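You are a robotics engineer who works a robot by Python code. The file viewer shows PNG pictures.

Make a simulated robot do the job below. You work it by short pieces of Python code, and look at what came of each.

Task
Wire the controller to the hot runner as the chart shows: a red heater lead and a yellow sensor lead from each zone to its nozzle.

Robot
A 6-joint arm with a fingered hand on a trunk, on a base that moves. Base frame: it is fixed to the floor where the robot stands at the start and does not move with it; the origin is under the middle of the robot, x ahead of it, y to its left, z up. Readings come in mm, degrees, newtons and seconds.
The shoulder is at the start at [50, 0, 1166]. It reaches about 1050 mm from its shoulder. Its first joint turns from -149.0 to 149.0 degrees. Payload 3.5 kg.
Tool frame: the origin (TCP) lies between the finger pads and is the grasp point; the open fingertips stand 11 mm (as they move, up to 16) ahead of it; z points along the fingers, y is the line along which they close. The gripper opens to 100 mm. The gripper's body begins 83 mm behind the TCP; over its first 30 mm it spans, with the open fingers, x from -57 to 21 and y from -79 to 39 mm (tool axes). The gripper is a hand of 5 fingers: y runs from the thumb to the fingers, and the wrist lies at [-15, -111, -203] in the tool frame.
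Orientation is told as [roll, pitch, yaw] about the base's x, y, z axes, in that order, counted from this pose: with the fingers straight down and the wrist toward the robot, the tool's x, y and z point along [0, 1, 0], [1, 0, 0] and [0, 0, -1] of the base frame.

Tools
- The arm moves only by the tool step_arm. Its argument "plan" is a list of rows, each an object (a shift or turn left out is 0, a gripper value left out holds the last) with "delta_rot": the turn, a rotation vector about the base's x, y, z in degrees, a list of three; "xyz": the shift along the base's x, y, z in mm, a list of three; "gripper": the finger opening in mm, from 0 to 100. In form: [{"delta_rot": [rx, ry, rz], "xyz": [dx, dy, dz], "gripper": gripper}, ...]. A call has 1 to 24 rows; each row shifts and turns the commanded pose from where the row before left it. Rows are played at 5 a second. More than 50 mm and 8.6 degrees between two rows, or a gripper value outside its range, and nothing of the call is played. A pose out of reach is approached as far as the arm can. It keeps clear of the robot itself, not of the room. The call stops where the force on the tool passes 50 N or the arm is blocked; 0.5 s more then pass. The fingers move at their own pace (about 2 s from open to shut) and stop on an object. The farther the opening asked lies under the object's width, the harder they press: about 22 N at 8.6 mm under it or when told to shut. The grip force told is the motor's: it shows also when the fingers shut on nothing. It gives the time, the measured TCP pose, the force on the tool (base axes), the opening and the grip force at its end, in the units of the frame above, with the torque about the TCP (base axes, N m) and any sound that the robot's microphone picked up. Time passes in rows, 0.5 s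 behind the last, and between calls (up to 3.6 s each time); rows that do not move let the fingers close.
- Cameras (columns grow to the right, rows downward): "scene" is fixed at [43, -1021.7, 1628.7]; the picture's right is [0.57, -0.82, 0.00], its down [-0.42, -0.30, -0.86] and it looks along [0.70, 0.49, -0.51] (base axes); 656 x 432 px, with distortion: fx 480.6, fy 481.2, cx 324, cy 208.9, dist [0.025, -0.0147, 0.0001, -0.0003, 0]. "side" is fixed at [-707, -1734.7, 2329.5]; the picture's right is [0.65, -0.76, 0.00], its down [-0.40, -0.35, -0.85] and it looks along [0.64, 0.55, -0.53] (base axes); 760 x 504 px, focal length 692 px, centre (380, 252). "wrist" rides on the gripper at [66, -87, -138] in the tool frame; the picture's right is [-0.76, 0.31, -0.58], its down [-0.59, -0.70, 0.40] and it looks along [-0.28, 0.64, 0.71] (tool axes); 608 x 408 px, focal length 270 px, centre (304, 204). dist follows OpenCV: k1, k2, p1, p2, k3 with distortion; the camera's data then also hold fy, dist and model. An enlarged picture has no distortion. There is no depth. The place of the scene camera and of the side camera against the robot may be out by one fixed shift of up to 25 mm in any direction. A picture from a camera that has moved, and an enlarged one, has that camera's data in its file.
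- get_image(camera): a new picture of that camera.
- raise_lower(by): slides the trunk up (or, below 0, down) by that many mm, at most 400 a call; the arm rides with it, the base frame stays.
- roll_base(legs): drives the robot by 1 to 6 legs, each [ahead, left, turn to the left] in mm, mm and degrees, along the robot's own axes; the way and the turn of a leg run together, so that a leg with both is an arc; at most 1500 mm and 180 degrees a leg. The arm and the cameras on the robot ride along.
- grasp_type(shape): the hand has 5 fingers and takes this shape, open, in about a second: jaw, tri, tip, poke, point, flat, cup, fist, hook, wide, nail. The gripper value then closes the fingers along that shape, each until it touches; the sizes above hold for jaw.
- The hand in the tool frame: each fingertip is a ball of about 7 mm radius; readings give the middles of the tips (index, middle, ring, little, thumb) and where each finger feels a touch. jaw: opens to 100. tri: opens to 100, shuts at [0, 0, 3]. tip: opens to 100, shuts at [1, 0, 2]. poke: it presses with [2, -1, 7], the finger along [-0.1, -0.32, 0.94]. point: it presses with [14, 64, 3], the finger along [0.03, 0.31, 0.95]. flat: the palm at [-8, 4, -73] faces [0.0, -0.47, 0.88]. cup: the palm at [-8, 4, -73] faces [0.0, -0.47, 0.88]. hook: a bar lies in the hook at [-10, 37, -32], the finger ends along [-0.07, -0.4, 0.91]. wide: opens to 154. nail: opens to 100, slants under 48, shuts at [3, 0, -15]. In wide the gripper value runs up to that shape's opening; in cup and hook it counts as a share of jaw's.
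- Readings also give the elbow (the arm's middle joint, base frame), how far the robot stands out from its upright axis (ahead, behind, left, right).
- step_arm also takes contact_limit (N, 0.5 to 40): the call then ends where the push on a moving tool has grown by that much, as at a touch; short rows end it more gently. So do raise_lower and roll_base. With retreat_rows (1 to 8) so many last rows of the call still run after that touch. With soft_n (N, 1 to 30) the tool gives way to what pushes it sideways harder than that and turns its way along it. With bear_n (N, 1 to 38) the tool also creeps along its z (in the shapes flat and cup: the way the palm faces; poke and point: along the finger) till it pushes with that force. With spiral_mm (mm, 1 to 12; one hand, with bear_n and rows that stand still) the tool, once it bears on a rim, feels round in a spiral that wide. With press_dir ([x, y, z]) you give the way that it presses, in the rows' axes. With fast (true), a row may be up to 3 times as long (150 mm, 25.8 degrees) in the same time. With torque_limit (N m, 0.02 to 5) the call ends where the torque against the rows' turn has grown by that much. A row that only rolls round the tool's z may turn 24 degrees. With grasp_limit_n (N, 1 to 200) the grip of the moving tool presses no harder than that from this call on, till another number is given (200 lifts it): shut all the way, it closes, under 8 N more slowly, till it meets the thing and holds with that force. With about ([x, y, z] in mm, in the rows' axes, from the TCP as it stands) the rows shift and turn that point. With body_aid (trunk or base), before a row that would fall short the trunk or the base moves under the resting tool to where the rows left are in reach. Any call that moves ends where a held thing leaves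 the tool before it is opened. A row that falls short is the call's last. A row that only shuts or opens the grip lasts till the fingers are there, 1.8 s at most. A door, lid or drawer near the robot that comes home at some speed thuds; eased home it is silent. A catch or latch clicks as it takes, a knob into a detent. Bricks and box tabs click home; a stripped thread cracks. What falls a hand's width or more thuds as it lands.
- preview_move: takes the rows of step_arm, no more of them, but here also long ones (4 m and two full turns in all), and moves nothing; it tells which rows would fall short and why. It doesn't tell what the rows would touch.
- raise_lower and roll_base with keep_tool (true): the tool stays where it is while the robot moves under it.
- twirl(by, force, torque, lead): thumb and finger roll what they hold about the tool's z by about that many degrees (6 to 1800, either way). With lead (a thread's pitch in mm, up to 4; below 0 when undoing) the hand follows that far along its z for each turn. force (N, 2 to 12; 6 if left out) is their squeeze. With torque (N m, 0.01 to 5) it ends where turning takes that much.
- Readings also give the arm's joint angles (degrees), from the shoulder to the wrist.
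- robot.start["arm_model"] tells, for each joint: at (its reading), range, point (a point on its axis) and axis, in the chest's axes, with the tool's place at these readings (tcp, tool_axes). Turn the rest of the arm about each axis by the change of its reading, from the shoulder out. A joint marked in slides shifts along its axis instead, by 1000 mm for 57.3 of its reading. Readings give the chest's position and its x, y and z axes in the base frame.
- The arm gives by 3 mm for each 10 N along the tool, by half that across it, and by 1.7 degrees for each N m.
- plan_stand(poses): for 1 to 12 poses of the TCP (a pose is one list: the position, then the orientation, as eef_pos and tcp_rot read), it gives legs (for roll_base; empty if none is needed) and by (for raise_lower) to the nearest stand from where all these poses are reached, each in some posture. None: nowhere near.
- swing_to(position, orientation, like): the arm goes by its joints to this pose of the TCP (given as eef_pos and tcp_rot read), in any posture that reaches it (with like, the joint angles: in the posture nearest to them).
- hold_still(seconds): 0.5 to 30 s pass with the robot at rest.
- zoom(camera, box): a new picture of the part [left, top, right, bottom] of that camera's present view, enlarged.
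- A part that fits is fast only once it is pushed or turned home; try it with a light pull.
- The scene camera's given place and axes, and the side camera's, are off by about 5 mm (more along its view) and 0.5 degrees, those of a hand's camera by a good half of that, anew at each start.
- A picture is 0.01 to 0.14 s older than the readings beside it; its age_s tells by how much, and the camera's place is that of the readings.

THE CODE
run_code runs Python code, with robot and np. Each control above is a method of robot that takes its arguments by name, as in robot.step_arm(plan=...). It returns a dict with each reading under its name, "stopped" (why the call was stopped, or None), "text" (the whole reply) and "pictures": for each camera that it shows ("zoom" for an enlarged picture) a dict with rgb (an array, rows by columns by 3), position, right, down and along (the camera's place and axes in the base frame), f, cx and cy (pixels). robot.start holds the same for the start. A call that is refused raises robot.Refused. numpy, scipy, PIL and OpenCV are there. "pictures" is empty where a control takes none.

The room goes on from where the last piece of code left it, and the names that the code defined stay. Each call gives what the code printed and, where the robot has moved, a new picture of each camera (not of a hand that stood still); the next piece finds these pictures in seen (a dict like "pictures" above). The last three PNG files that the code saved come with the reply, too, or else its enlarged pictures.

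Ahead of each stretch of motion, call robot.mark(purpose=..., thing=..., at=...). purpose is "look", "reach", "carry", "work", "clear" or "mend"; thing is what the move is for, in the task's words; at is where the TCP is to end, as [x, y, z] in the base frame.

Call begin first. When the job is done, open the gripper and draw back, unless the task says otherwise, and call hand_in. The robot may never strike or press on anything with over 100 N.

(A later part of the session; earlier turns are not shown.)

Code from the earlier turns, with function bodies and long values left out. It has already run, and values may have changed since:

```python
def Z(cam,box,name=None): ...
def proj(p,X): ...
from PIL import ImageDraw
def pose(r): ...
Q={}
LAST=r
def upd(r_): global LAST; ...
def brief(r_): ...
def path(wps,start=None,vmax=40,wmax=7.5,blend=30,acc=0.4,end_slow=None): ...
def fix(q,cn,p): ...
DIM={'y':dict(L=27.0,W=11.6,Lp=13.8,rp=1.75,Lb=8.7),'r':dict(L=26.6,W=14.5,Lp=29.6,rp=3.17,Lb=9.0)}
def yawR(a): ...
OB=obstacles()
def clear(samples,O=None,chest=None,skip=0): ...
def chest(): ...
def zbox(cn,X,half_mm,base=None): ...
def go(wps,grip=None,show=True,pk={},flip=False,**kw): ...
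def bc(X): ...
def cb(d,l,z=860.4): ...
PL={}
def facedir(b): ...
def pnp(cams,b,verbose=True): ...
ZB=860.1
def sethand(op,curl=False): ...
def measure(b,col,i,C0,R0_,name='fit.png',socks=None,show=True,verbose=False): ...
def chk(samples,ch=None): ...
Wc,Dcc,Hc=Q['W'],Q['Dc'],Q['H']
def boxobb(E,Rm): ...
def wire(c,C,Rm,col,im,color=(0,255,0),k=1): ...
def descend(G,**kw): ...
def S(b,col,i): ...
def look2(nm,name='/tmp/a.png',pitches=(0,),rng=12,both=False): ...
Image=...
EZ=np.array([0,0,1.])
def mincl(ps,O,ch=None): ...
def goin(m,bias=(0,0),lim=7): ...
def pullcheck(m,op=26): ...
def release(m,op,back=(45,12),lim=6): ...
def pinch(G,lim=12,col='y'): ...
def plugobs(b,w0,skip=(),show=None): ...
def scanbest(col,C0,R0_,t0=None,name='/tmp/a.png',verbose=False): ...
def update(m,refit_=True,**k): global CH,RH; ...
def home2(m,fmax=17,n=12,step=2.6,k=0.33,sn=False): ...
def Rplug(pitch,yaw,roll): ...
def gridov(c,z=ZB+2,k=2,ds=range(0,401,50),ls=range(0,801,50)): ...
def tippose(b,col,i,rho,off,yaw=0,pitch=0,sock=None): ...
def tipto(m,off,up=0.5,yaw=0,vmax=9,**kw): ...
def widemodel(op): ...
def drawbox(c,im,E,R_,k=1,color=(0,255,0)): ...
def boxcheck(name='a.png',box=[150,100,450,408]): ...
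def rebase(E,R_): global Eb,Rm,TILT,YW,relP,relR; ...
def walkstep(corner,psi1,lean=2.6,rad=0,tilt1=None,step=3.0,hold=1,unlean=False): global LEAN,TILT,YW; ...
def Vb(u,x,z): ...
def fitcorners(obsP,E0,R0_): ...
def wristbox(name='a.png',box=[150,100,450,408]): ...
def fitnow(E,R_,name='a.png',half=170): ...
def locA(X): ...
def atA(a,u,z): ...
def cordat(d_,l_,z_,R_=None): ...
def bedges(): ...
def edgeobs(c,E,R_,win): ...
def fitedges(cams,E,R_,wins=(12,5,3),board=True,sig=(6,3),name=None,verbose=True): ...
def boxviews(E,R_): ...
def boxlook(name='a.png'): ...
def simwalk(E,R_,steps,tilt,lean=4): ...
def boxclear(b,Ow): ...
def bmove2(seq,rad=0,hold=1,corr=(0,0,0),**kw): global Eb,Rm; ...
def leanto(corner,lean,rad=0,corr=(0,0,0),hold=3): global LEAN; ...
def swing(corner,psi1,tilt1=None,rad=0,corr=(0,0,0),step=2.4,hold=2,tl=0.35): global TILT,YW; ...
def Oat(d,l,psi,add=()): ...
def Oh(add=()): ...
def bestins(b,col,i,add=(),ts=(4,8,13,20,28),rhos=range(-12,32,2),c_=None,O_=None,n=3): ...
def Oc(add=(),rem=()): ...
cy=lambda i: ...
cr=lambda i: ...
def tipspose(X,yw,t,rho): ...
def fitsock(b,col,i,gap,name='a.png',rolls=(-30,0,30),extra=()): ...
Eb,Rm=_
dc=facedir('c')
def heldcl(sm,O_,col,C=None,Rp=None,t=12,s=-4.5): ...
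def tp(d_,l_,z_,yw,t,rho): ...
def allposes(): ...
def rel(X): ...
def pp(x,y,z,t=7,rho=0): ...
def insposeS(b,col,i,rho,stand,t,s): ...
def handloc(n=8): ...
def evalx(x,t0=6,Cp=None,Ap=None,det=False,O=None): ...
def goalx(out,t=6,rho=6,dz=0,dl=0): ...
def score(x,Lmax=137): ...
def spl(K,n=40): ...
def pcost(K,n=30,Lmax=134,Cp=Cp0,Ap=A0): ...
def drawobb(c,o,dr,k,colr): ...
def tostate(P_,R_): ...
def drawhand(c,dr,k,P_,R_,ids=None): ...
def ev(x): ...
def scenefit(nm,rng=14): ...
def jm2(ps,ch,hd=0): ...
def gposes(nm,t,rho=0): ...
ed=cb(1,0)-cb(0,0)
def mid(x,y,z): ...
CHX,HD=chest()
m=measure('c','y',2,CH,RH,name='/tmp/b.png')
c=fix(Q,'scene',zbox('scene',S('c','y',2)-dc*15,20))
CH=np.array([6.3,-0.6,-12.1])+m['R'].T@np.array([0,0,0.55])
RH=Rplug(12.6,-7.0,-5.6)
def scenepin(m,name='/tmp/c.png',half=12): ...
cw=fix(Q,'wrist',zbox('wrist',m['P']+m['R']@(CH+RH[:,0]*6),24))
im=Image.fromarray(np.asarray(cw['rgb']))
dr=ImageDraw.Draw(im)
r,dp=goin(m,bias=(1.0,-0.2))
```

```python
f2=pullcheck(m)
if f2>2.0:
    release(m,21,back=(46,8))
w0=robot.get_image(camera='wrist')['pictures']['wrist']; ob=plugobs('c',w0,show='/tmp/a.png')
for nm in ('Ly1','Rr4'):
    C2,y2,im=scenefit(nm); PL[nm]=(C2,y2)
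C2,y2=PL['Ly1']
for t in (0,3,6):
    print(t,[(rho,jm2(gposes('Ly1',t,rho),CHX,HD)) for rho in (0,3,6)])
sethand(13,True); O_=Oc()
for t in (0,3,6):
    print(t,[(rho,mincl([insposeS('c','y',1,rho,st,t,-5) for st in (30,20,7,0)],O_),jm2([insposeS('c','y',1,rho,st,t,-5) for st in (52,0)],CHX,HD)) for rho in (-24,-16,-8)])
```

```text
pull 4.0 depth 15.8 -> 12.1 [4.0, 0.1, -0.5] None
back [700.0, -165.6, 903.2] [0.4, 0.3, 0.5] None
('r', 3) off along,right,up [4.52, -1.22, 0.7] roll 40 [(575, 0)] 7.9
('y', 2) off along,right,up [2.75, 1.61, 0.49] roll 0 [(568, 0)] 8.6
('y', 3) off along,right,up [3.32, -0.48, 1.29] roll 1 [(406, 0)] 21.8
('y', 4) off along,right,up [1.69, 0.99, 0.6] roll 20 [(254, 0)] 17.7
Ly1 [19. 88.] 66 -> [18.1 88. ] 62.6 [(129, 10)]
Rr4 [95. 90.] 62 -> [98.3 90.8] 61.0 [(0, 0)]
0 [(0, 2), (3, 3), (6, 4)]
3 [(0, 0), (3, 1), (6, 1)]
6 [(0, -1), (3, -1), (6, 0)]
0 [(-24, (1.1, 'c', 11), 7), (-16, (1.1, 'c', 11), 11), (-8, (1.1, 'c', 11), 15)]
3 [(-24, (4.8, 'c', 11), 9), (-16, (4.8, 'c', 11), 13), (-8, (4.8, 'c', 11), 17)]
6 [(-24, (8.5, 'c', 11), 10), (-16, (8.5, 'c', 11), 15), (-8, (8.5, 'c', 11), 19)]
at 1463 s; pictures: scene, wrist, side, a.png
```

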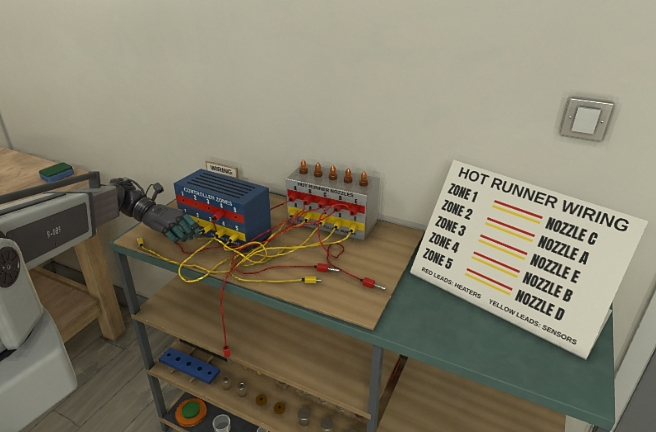

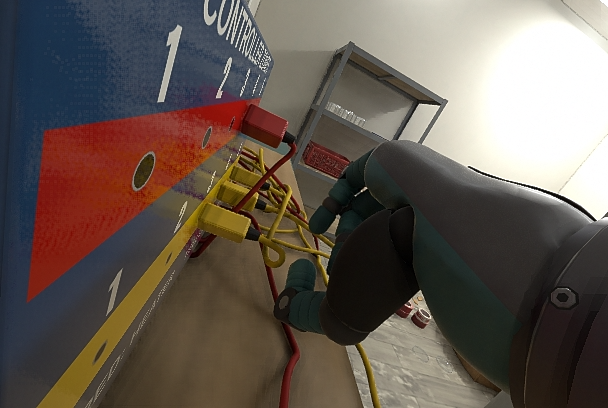

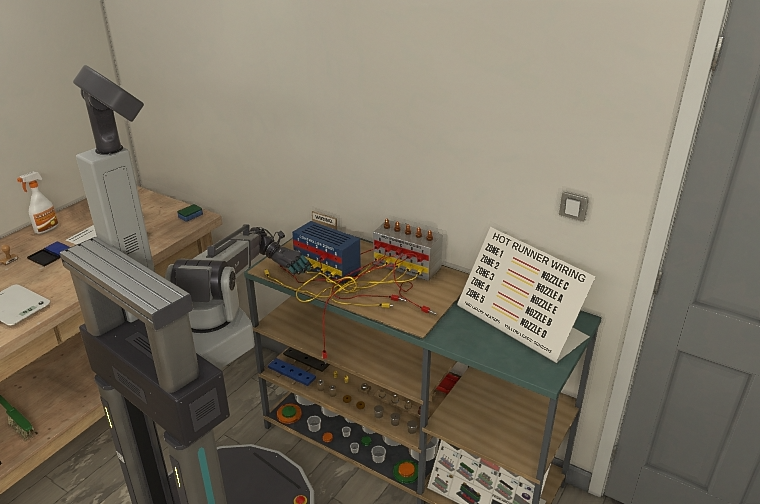

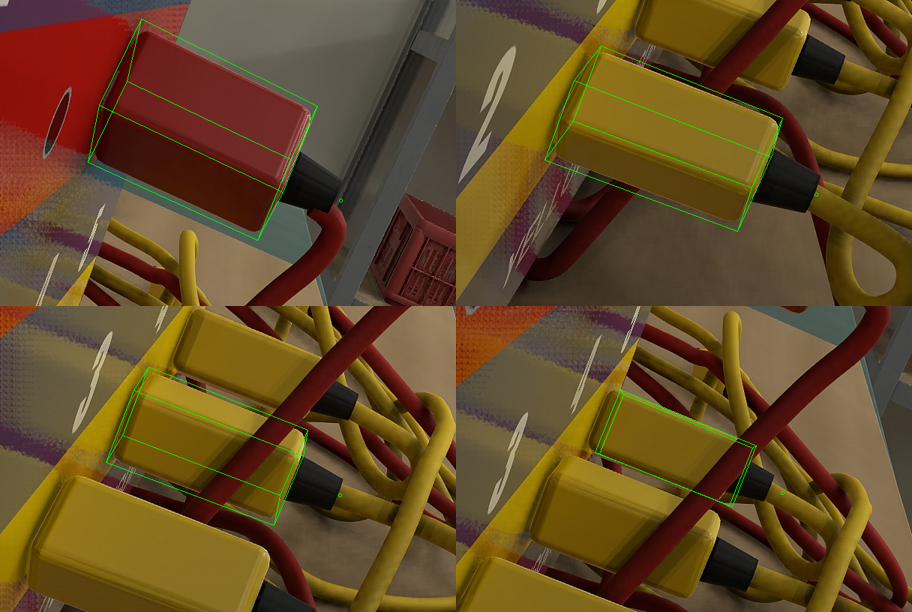

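```python
sethand(22); C2,y2=PL['Ly1']
G=tipspose(C2-yawR(y2)[:,0]*5+EZ*1.1,y2,8,1); Hov=(G[0]+EZ*34,G[1])
robot.mark(purpose='reach',thing='yellow sensor lead from nozzle A',at=[float(x) for x in G[0]])
r=upd(robot.roll_base(legs=[[-32,0,0]])); CHX,HD=chest(); print(CHX,HD,r['stopped'])
W=[tp(10,190,75,20,10,-18),Hov]; sm=path(W,vmax=36,blend=25); print(len(sm),chk(sm+[G]),clear(sm,O_))
r=go(W,grip=22,pk=dict(vmax=36,blend=25,end_slow=0.3))
C2,y2,_=look2('Ly1'); PL['Ly1']=(C2,y2); print(bc(C2))
```

```text
[  93.4 -300.  1214.2] 0.5614806648208488 None
12 [] {'board': (34.0, 0, 1), 'Ly1': (24.0, 11, 3), 'Ly1b': (28.2, 11, 3), 'Ly1p': (34.7, 11, 3)}
stopped: None | t: 1466.6 | eef_pos: [638.2, -12.2, 888.5] | tcp_rot: [7.9, 0.9, -27.7] | force: [0.2, 0.2, -0.1] | moment: [-0.01, -0.02, 0.01] | grip_width: 21.2 | grasp_force: 0.0 | fingertips: [[2.8, 18.0, -14.0], [-9.1, -12.0, -32.7], [-23.1, -15.6, -40.0], [-33.3, -16.6, -49.0], [2.1, -18.8, -15.1]] | joint angles: [-38.0, 75.4, 0.0, 1.1, -35.5, -58.0, 83.5] | joints allow a turn about the tool's z of: [110.0, -10.0]
Ly1 was [640.4  -6.4] 62.6 now [640.2  -3.8 866.7] pitch,yaw,roll [ 0.1 62.6  0.4] [(412, 24)] 23.7
[18.4 85.5]
at 1467 s; pictures: scene, wrist, side, a.png
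```

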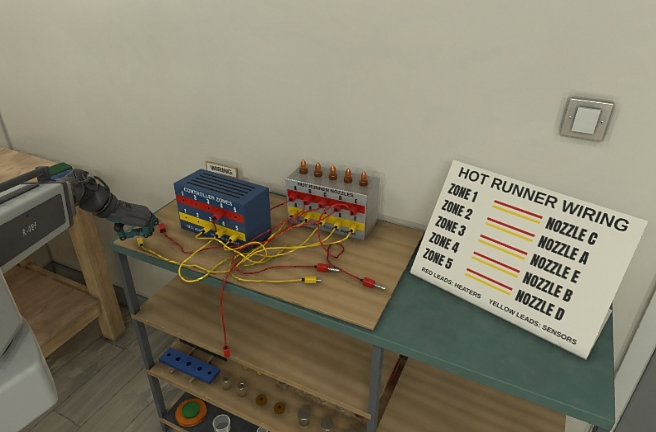

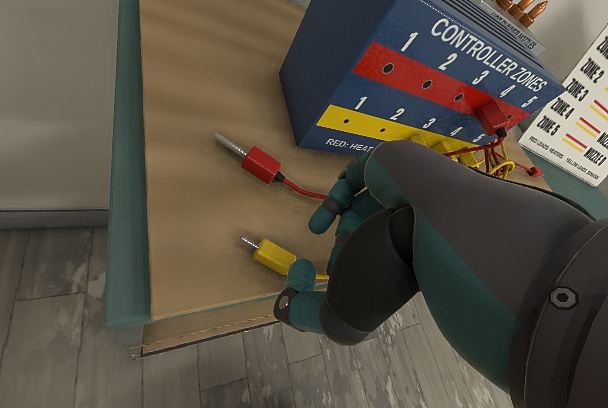

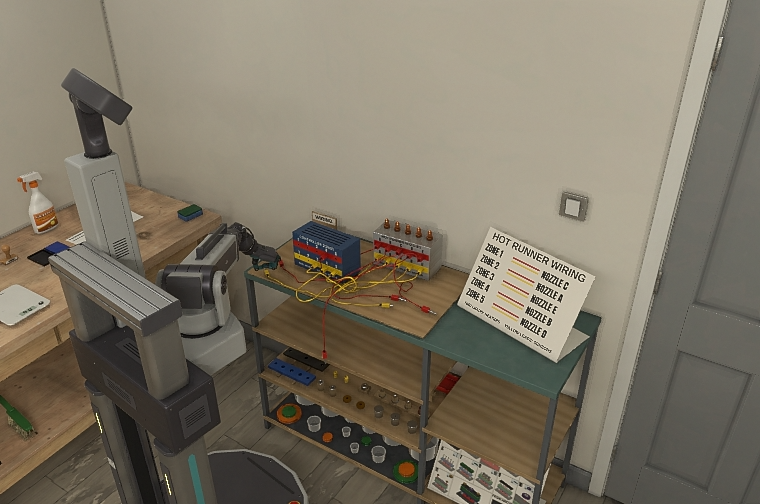

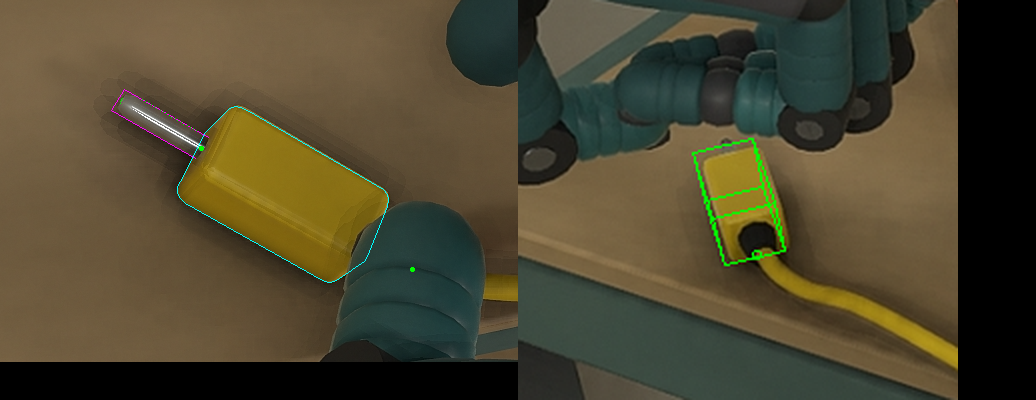

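```python
Cr,yr,_=look2('Rr4',name='/tmp/b.png'); PL['Rr4']=(Cr,yr)
w0=robot.get_image(camera='wrist')['pictures']['wrist']
cams={k:fix(Q,'wrist',zbox('wrist',S('c',*k),12,w0)) for k in (('r',0),('r',1),('r',2),('r',4),('y',0),('y',1))}
Tf,obs=pnp(cams,'c'); print({k:(Tf(S('c',*k))-S('c',*k)).round(1).tolist() for k in cams})
cs=fix(Q,'scene',zbox('scene',Eb+Rm@[-Wc/2,0,Hc/2],165)); cd=fix(Q,'side',zbox('side',Eb+Rm@[-Wc/2,0,Hc/2],165)); cw=fix(Q,'wrist',Z('wrist',[260,0,600,228]))
E2,R2=fitedges([cs,cd],Eb,Rm); E3,R3=fitedges([cs,cd,cw],Eb,Rm)
G=tipspose(C2-yawR(y2)[:,0]*5+EZ*1.2,y2,8,1); print(chk([G]))
r=descend(G); ok=pinch(G,22,'y'); print(ok); sethand(13,True); del PL['Ly1']
CH,RH=scanbest('y',np.array([7.5,-1,-13]),Rplug(9,-1,-4),t0=9); print(LAST['grasp_force'])
```

```text
Rr4 was [720.    2.9] 61.0 now [718.    3.9 868.1] pitch,yaw,roll [-0.1 61.3 -0.1] [(542, 37)] 25.2
shift [0.0, 0.0, 0.0, 0.0, 0.0, 0.0] {}
{('r', 0): [0.0, 0.0, 0.0], ('r', 1): [0.0, 0.0, 0.0], ('r', 2): [0.0, 0.0, 0.0], ('r', 4): [0.0, 0.0, 0.0], ('y', 0): [0.0, 0.0, 0.0], ('y', 1): [0.0, 0.0, 0.0]}
n [96, 97] med 0.3 psi,tilt,lean [94.1 -1.2 -1.1] {'FF': ([111.0, 371.0], 4.4), 'BF': ([219.0, 379.0], 2.3)}
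n [97, 96, 39] med 0.3 psi,tilt,lean [94.1 -1.2 -0.8] {'FF': ([111.0, 371.0], 4.0), 'BF': ([220.0, 379.0], 2.5)}
[]
down [637.3, -7.3, 853.1] [-0.1, 0.0, 0.8] None None
err [0.3 2.1 0.5]
closed 8.0 [-0.6, 1.1, -0.6] [[3.6, 6.5, -15.7], None, None, None, [2.9, -7.0, -14.2]] [4.1, 10.1, -16.2] [3.6, -12.8, -15.4]
True
in hand [  8.2  -1.9 -13.1] [ 6.7 -3.7 -4.2] [(520, 23)] cost 40.7 tips yaw -1.3 scores [24, 18, 15, -7, -20, -9, 11, 27, -20]
21.9
at 1470 s; pictures: scene, wrist, side, b.png, a.png
```

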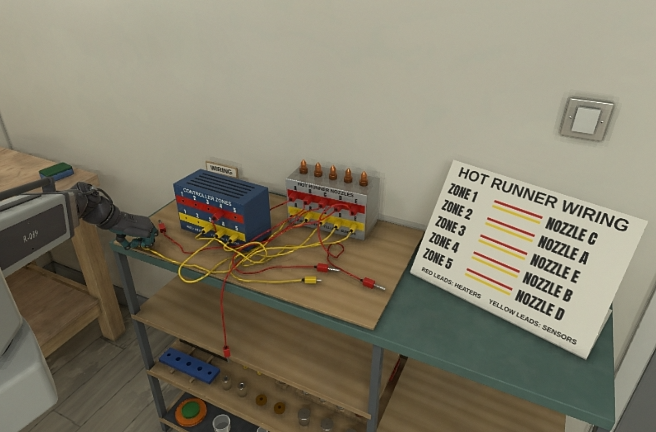

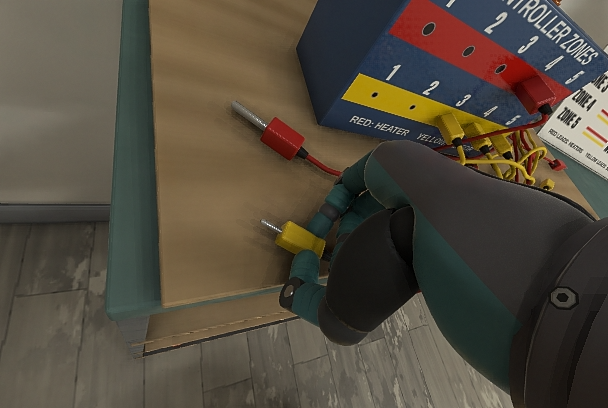

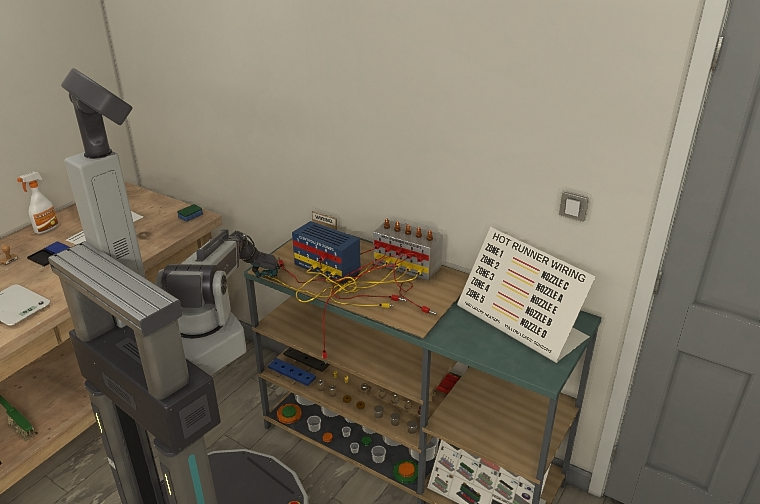

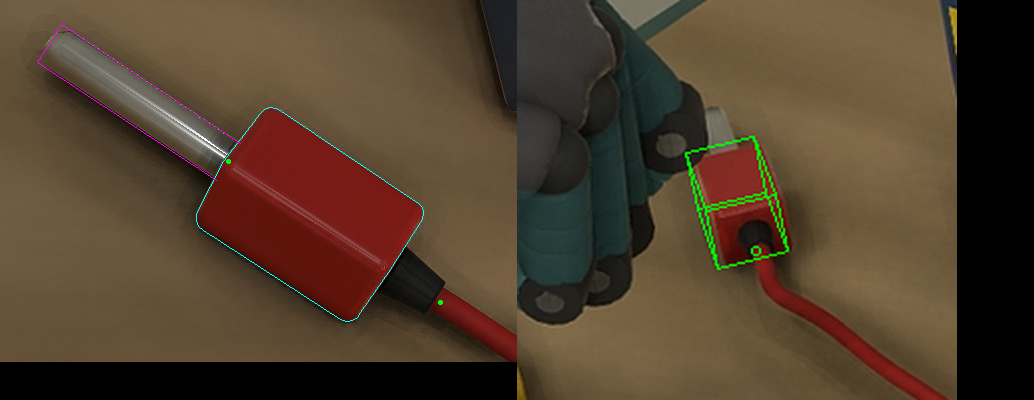

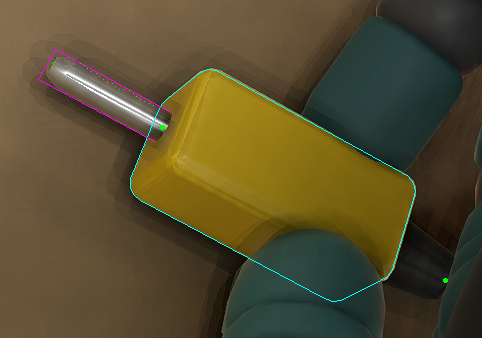

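```python
s_old={k:S('c',*k).copy() for k in (('y',1),('r',0),('r',4))}
Eb,Rm=E3,R3; STAND=(Eb,Rm); OB['c']=boxobb(Eb,Rm); Q['ca']=np.degrees(np.arctan2(Rm[1,0],Rm[0,0]))
print(Q['ca'],{k:(S('c',*k)-v).round(1).tolist() for k,v in s_old.items()},OB['c'][0]); dc=facedir('c'); yc=Q['ca']+90; Uc=yawR(Q['ca'])[:,0]; print(yc)
O_=Oc()
for rho in (-20,-14,-8):
    ps=[tippose('c','y',1,rho,(a,0,0)) for a in (-20,-6,7,14)]; print(rho,clear(ps,O_),jm2(ps+[tippose('c','y',1,rho,(-38,0,8))],CHX,HD))
```

```text
-85.4104766964629 {('y', 1): [2.7, -0.6, 0.7], ('r', 0): [3.7, -0.7, 0.9], ('r', 4): [2.4, -0.8, 0.2]} [ 820.4 -147.6  933.1]
4.589523303537106
-20 {'c': (10.5, 3, 2), 'board': (33.3, 3, 1), 'cy2': (16.5, 2, 3), 'cy2b': (19.2, 2, 3)} 11
-14 {'c': (10.5, 3, 2), 'board': (36.5, 3, 0), 'cy2': (14.6, 2, 3), 'cy2b': (17.6, 2, 3)} 14
-8 {'c': (10.6, 3, 2), 'board': (37.7, 0, 0), 'cy2': (12.0, 2, 3), 'cy2b': (15.0, 2, 3)} 17
at 1470 s; pictures: none, as the robot has not moved
```

```python
rho=-14; E_=tippose('c','y',1,rho,(-42,0,8)); Pn,Rn=pose(LAST)
W=[(Pn+EZ*30+ed*3,Rn),tp(32,140,58,30,6,-6),E_]; sm=path(W,vmax=26,blend=18); print(len(sm),chk(sm),clear(sm,O_),heldcl(sm,O_,'y',CH,RH))
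robot.mark(purpose='carry',thing='yellow sensor lead from nozzle A to zone 2',at=[float(x) for x in E_[0]])
r=go(W,pk=dict(vmax=26,blend=18,end_slow=0.25))
CH,RH=scanbest('y',CH,RH,t0=7.5)
m=measure('c','y',1,CH,RH,name='/tmp/b.png',socks=[('y',0),('y',1),('r',0),('r',1),('r',2)]); m['C'],m['Rm']=CH,RH; update(m,refit_=False); print(m['sock']-S('c','y',1))
```

```text
12 [] {'c': (37.6, 11, 16), 'board': (11.4, 0, 3)} (9.3, 'board', 0)
stopped: None | t: 1472.6 | eef_pos: [686.0, -119.7, 899.1] | tcp_rot: [7.7, -14.1, -89.3] | force: [0.1, 0.5, 0.2] | moment: [0.03, -0.01, 0.01] | grip_width: 5.2 | grasp_force: 21.8 | fingertips: [[3.7, 8.8, -14.5], [-8.3, -14.9, -49.6], [-22.6, -19.6, -56.9], [-31.5, -17.0, -62.5], [3.1, -12.4, -14.9]] | touch: [[4.2, 6.1, -14.5], None, None, None, [3.6, -7.2, -13.8]] | joint angles: [-33.5, 76.1, 0.0, 8.0, -45.8, -100.3, 126.7] | joints allow a turn about the tool's z of: [50.0, -80.0]
in hand [  8.2  -1.2 -11.5] [ 6.8 -3.7 -3.8] [(482, 23)] cost 27.0 tips yaw -1.6 scores [18, 7, 3, -17, -30, -21, 1, 23, -30]
shift [-3.18, -1.43, 2.92, 0.11, 0.04, 0.95] {('y', 0): (0.46, [-0.3, -0.0]), ('y', 1): (0.5, [0.5, -0.4]), ('r', 0): (0.52, [-0.3, 0.0]), ('r', 1): (0.3, [0.3, 0.3])}
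plug [  8.2  -1.2 -11.4] [ 6.7 -3.8 -3.8] [(477, 23)] cost 30.8 | tip [35.8 -3.1 -8.2] | tip-socket along,right,up [-39.81, 4.01, 4.1] axis right,up deg [0. 0.]
tip-socket along,right,up [-39.8, 4.03, 4.08] axis right,up [ 0.1 -0.1]
[-1.4 -0.8  2.7]
at 1473 s; pictures: scene, wrist, side, a.png, b.png
```

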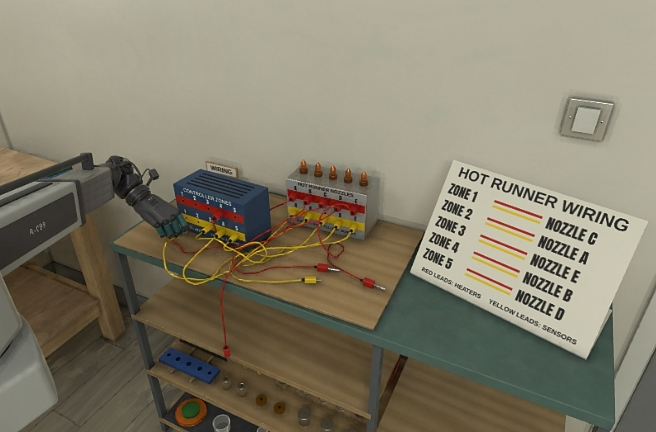

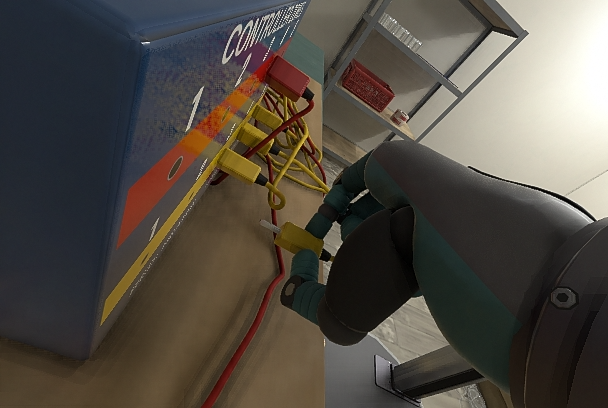

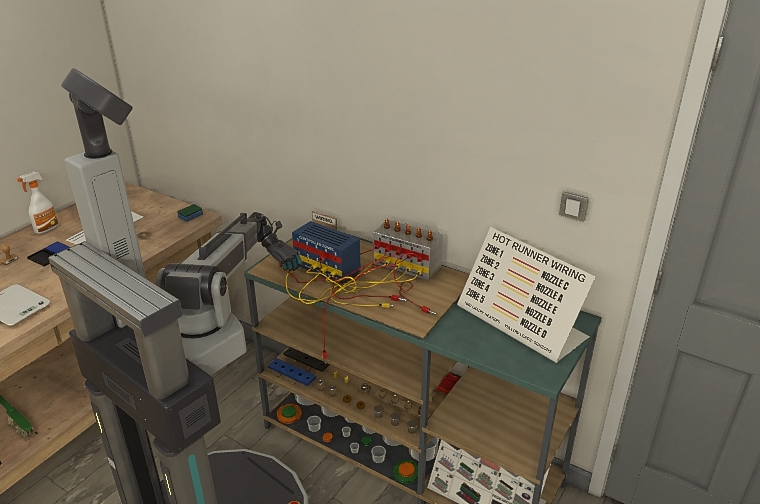

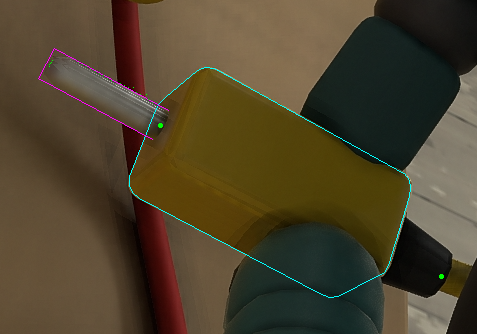

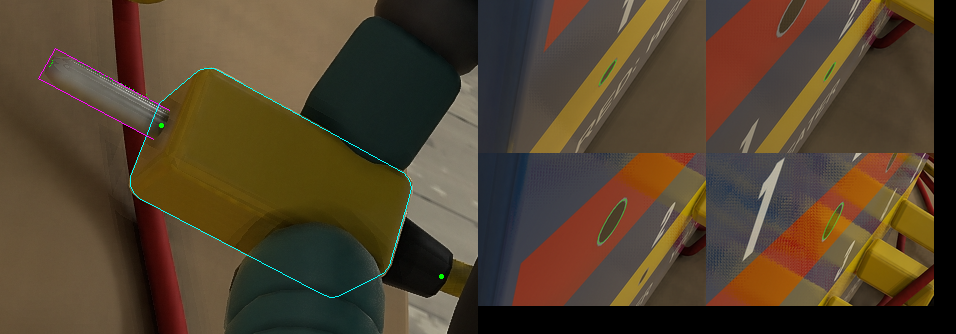

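```python
robot.mark(purpose='work',thing='yellow sensor plug into zone 2',at=[float(x) for x in tippose('c','y',1,rho,(14,0,0))[0]])
tipto(m,(-5,0,0),up=-0.3,yaw=0.7,vmax=9); update(m,refit_=False); scenepin(m)
```

```text
[0.6, 0.6, 0.1] None
tip-socket along,right,up [-4.74, -0.4, -2.15] axis right,up [-0.8 -0. ]
sock,tip,base [array([571., 286.]), array([512., 355.]), array([341., 472.])] px per mm along,right,up [array([12.3, -8.2]), array([13.2,  4.9]), array([ -2.4, -14.8])]
at 1474 s; pictures: scene, wrist, side, c.png
```

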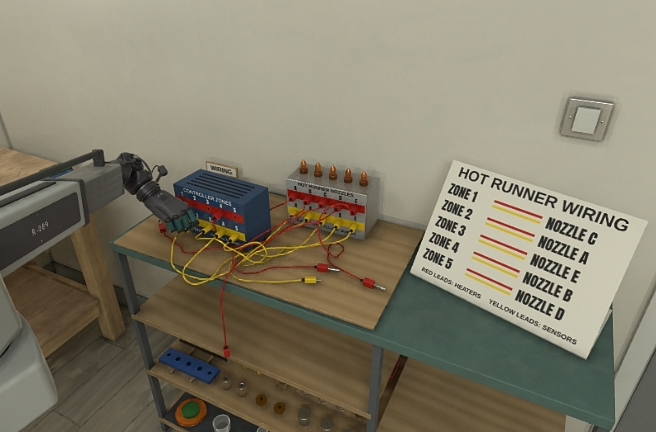

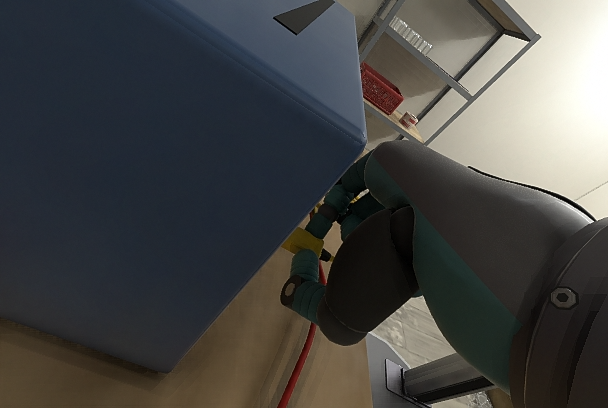

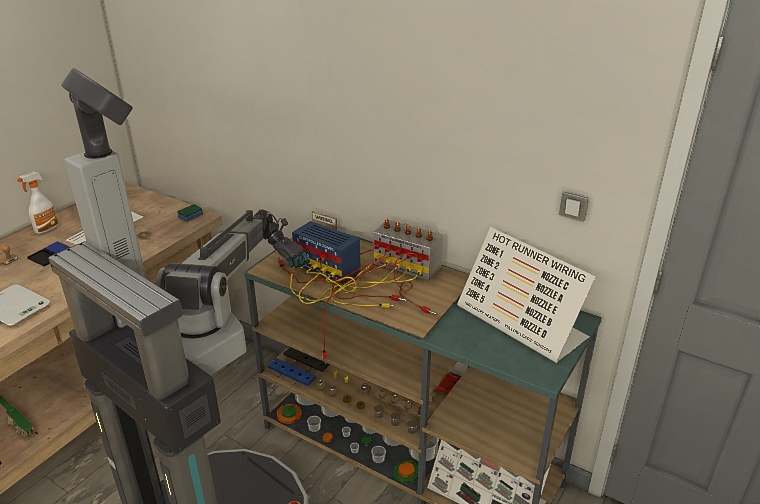

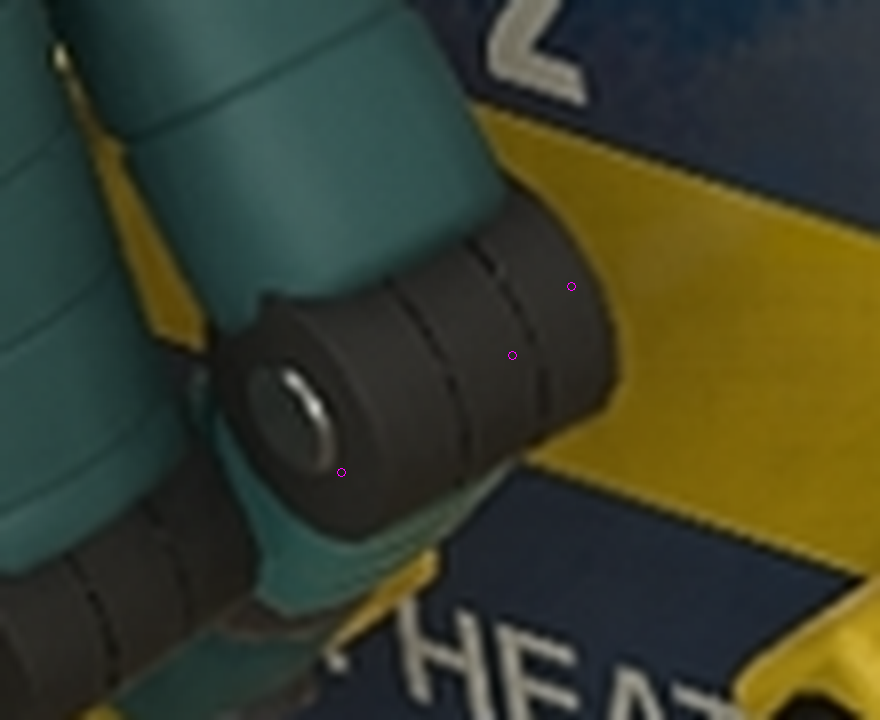

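```python
r,dp=goin(m,bias=(0,-0.4))
if dp>5: sn=home2(m); print(sn)
brief(LAST)
```

```text
depth 6.2 [-2.5, 0.0, -0.2] None None
depth 10.7 F along,right,up [-8.1, -0.1, -1.5] [0.02, -0.12, 0.0] None
depth 9.5 F along,right,up [-12.7, 0.3, -1.1] [-0.01, -0.16, 0.02] None
depth 12.7 F along,right,up [-15.9, -0.6, -0.8] [0.01, -0.21, -0.01] None
depth 13.0 F along,right,up [-16.2, -0.4, -1.2] [0.02, -0.23, 0.04] None
depth 15.8 F along,right,up [-11.9, -0.2, -1.5] [0.0, -0.16, 0.0] snap
depth 17.7 F along,right,up [-15.8, -0.8, -1.0] [0.02, -0.24, 0.03] None
True
stopped: None | t: 1478.7 | eef_pos: [743.3, -112.4, 896.0] | tcp_rot: [7.6, -13.9, -88.6] | force: [-15.8, -0.5, -1.0] | moment: [0.02, -0.24, 0.03] | grip_width: 5.3 | grasp_force: 22.0 | fingertips: [[4.5, 10.1, -15.4], [-8.3, -14.9, -49.6], [-22.7, -18.4, -54.9], [-31.5, -17.0, -62.5], [1.0, -11.1, -14.7]] | touch: [[2.9, 6.7, -15.3], None, None, None, [0.9, -6.3, -13.4]] | joint angles: [-31.2, 76.8, 0.0, 10.9, -46.9, -98.6, 123.9] | joints allow a turn about the tool's z of: [50.0, -280.0]
at 1479 s; pictures: scene, wrist, side
```

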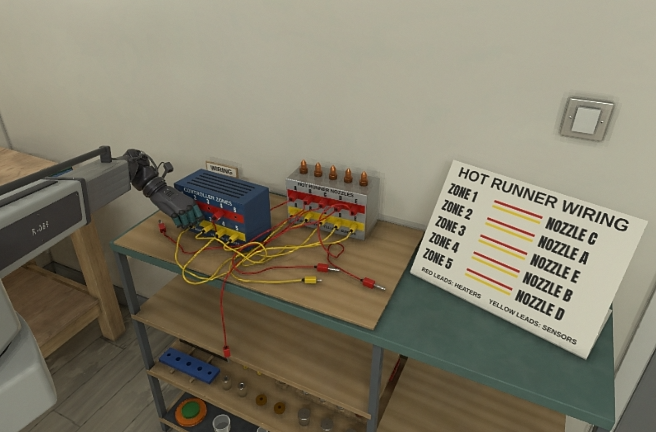

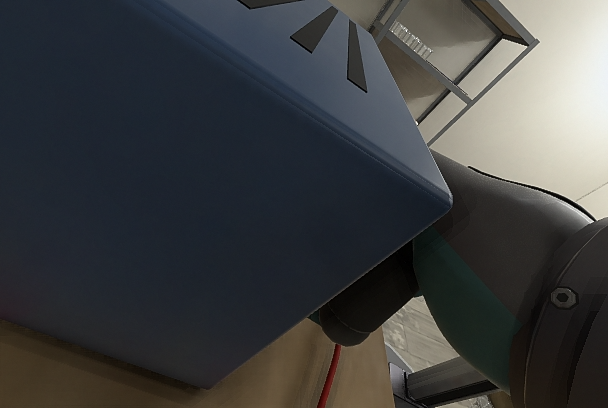

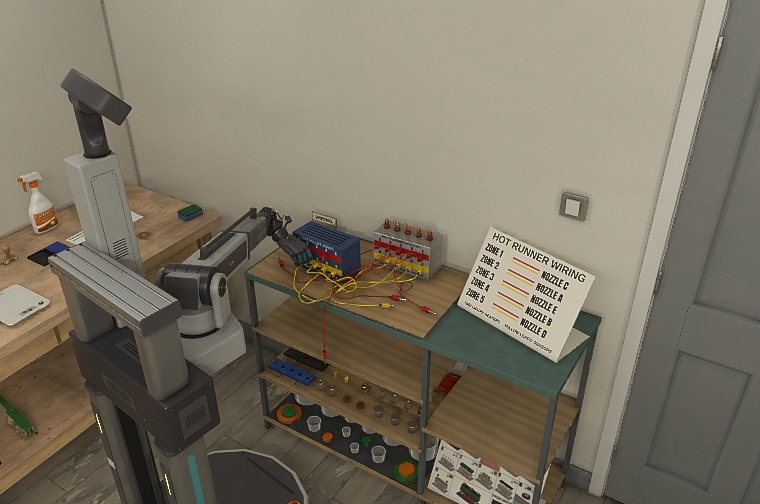

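```python
f2=pullcheck(m); assert f2>2
release(m,21,back=(44,22))
w0=robot.get_image(camera='wrist')['pictures']['wrist']; ob=plugobs('c',w0,show='/tmp/b.png')
C2,y2,im=scenefit('Ry2'); PL['Ry2']=(C2,y2); O_=Oc(); sethand(22)
G=tipspose(C2-yawR(y2)[:,0]*5+EZ*1.2,y2,9,1); Hov=(G[0]+EZ*34,G[1])
W=[tp(35,260,120,2,6,-8),tp(45,430,110,-22,8,0),Hov]; sm=path(W,vmax=42,blend=30); print(len(sm),chk(sm+[G]),clear(sm,O_))
robot.mark(purpose='reach',thing='yellow sensor lead from nozzle C',at=[float(x) for x in G[0]])
r=go(W,grip=22,pk=dict(vmax=42,blend=30,end_slow=0.3))
C2,y2,_=look2('Ry2'); PL['Ry2']=(C2,y2); print(bc(C2))
c=fix(Q,'scene',zbox('scene',cb(80,340,ZB+30),105)); Image.fromarray(gridov(c,k=2)).save('/tmp/c.png')
```

```text
pull 3.1 depth 17.7 -> 13.7 [2.8, 3.8, -1.0] None
back [694.4, -117.2, 917.6] [0.1, -0.3, 0.1] None
('r', 3) off along,right,up [0.37, 0.26, 1.52] roll 43 [(421, 0)] 18.3
('y', 1) off along,right,up [-0.67, -0.11, 2.65] roll -17 [(597, 0)] 22.5
('y', 2) off along,right,up [-0.55, 1.67, 0.57] roll -35 [(472, 0)] 12.5
('y', 3) off along,right,up [1.7, 2.53, 0.25] roll -18 [(288, 0)] 14.7
('y', 4) off along,right,up [0.97, 2.87, 0.32] roll 21 [(307, 0)] 25.6
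Ry2 [ 83. 575.] -56 -> [ 83.4 574.7] -55.6 [(202, 24)]
12 [] {'board': (34.8, 11, 3), 'cr3': (32.1, 4, 1), 'cr3b': (27.8, 4, 1), 'cy1b': (37.5, 0, 0)}
stopped: None | t: 1487.7 | eef_pos: [776.0, -472.8, 885.9] | tcp_rot: [8.9, 1.1, -145.6] | force: [0.0, -0.5, -0.5] | moment: [0.02, 0.01, -0.01] | grip_width: 22.4 | grasp_force: 0.0 | fingertips: [[2.7, 18.2, -13.6], [-9.1, -11.9, -31.6], [-22.9, -16.6, -40.6], [-32.2, -15.6, -49.2], [2.4, -19.4, -15.4]] | joint angles: [6.5, 79.6, 0.0, 13.1, -29.0, -102.5, 142.3] | joints allow a turn about the tool's z of: [30.0, -300.0]
Ry2 was [ 778.1 -477.7] -55.6 now [ 778.9 -475.6  866.5] pitch,yaw,roll [  0.1 -56.4  -0.4] [(279, 24)] 87.1
[ 84.5 572.7]
at 1488 s; pictures: scene, wrist, side, b.png, a.png, c.png
```

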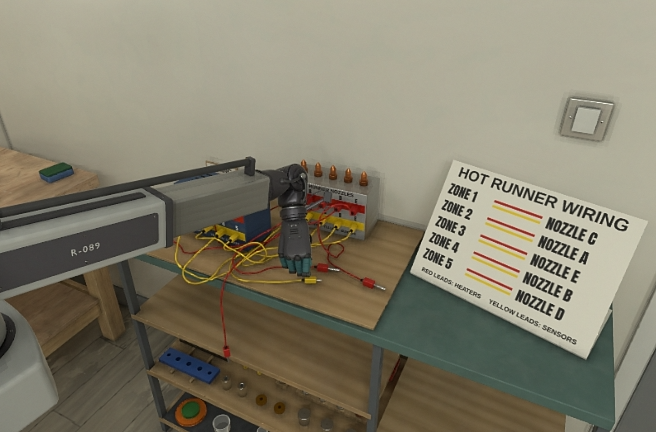

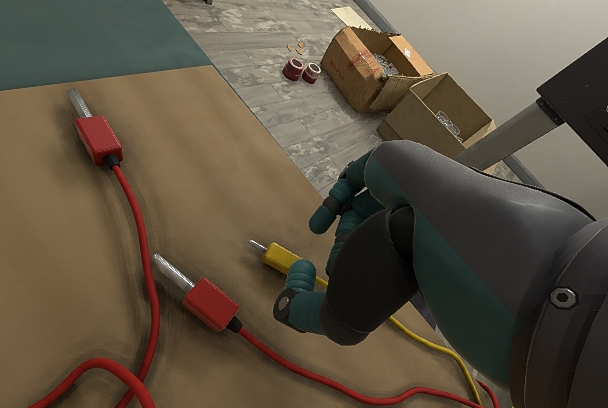

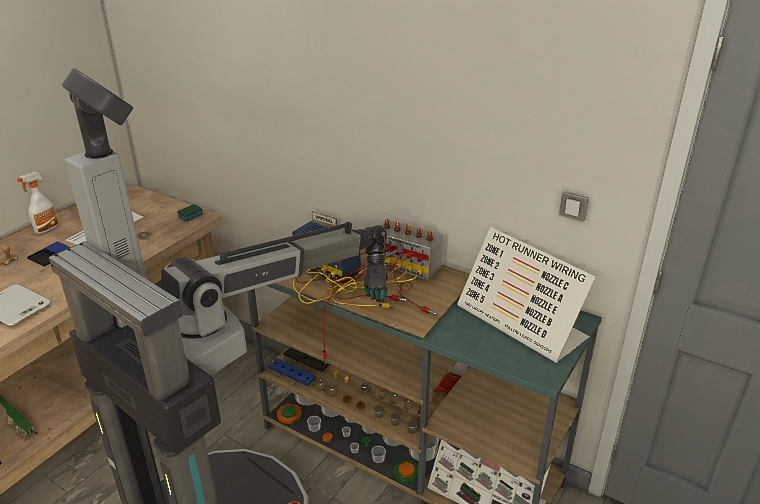

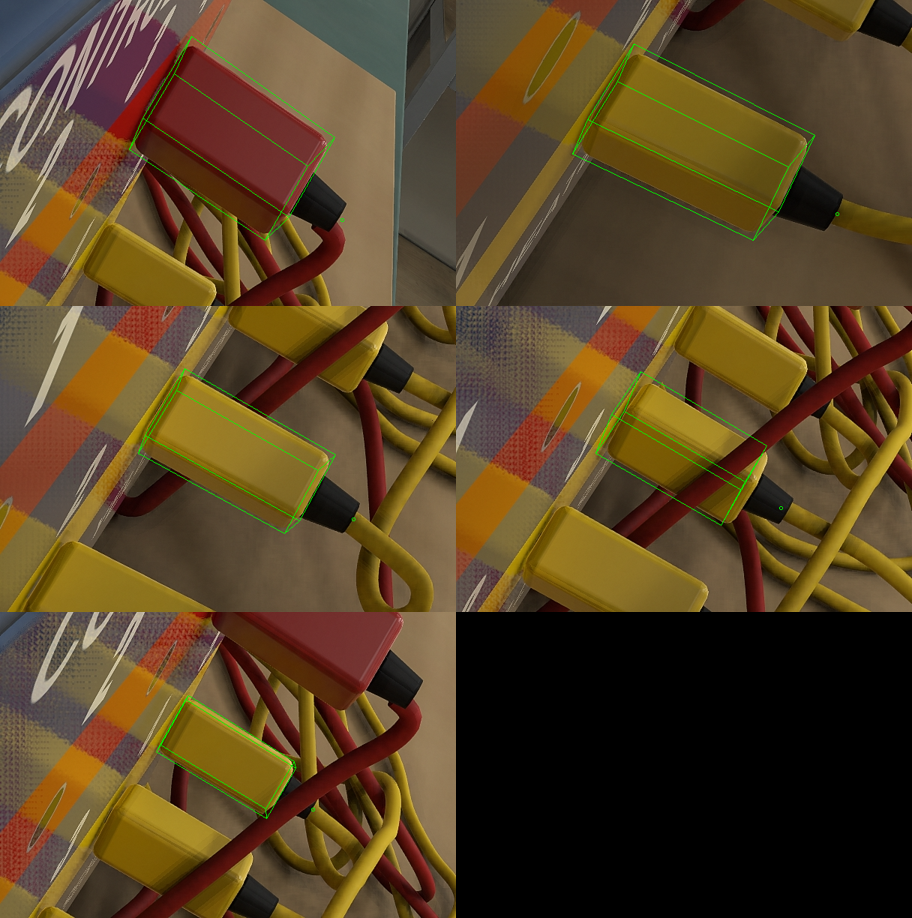

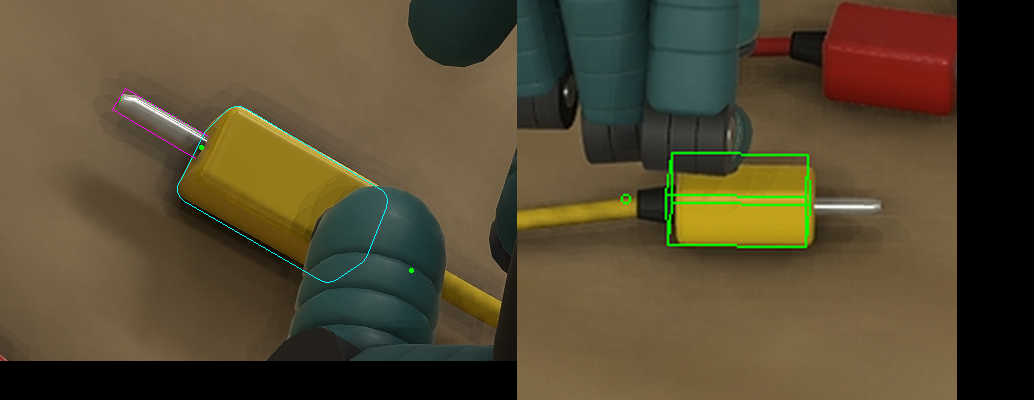

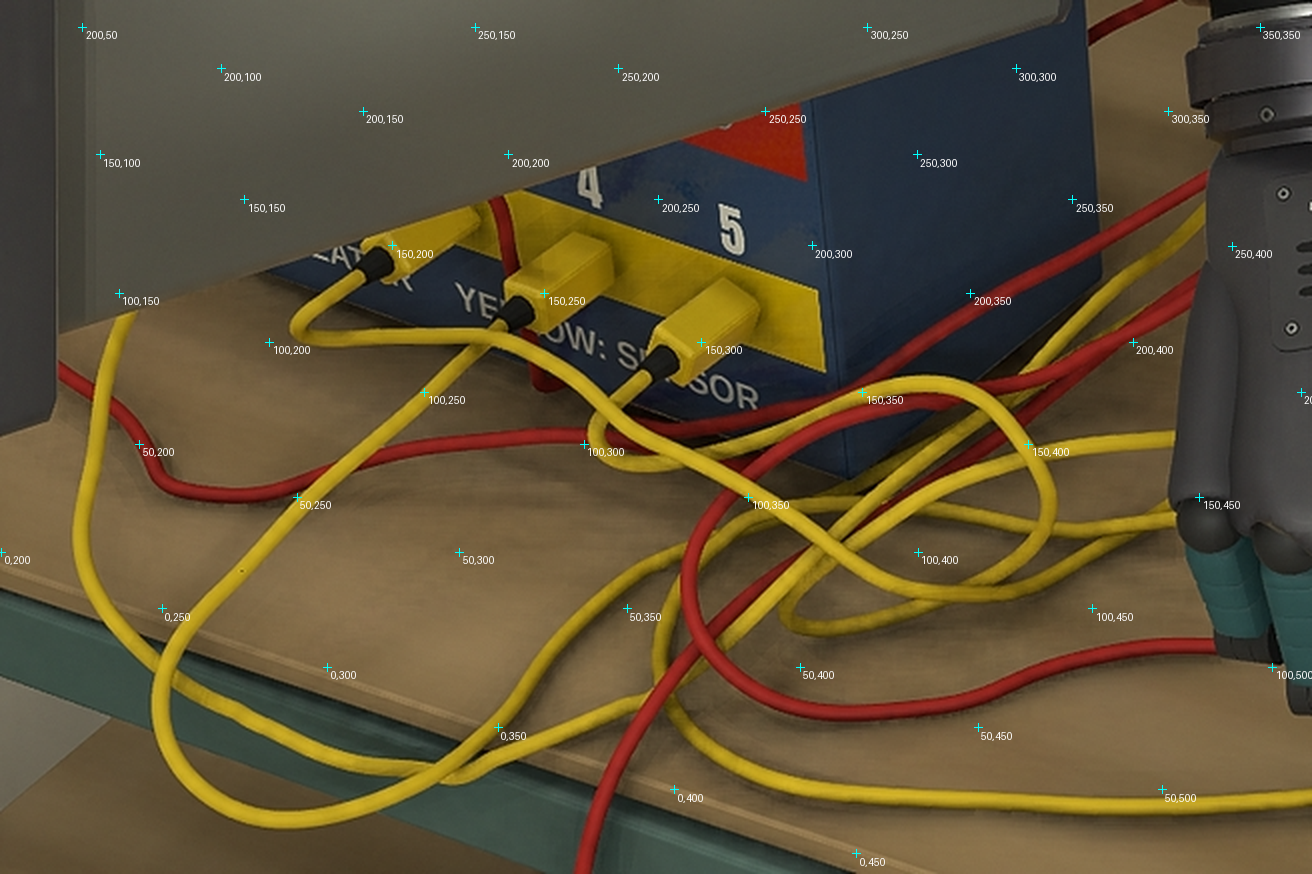

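```python
import inspect
print(PL, C2,y2, pose(LAST))
```

```text
{'Rr2': (array([ 815.4, -481.3,  868.1]), np.float64(-66.28223118681743)), 'Ry2': (array([ 778.9, -475.6,  866.5]), np.float64(-56.43377504359554)), 'Rr4': (array([718. ,   3.9, 868.1]), np.float64(61.341764780048216)), 'Rr5': (array([ 855.6, -596.5,  868.5]), np.float64(-72.67769864738915))} [ 778.9 -475.6  866.5] -56.43377504359554 (array([ 776. , -472.8,  885.9]), array([[ 0.6, -0.8,  0.1],
       [-0.8, -0.6, -0.1],
       [ 0.2, -0. , -1. ]]))
at 1488 s; pictures: none, as the robot has not moved
```

```python
G=tipspose(C2-yawR(y2)[:,0]*5+EZ*1.2,y2,9,1)
robot.mark(purpose='reach',thing='yellow sensor lead of nozzle C, free plug',at=[float(x) for x in G[0]])
descend(G); ok=pinch(G,22,'y'); print(ok)
sethand(13,True)
```

```text
down [774.6, -469.0, 853.2] [-0.1, -1.1, 1.9] [[-1.2, 16.1, -6.7], None, None, None, None] None
err [-1.8  1.3 -0.9]
closed 8.3 [0.5, 0.6, 0.5] [[4.1, 5.7, -14.8], None, None, None, [3.5, -7.4, -15.0]] [4.2, 9.8, -15.7] [2.8, -13.1, -16.1]
True
at 1491 s; pictures: scene, wrist, side
```

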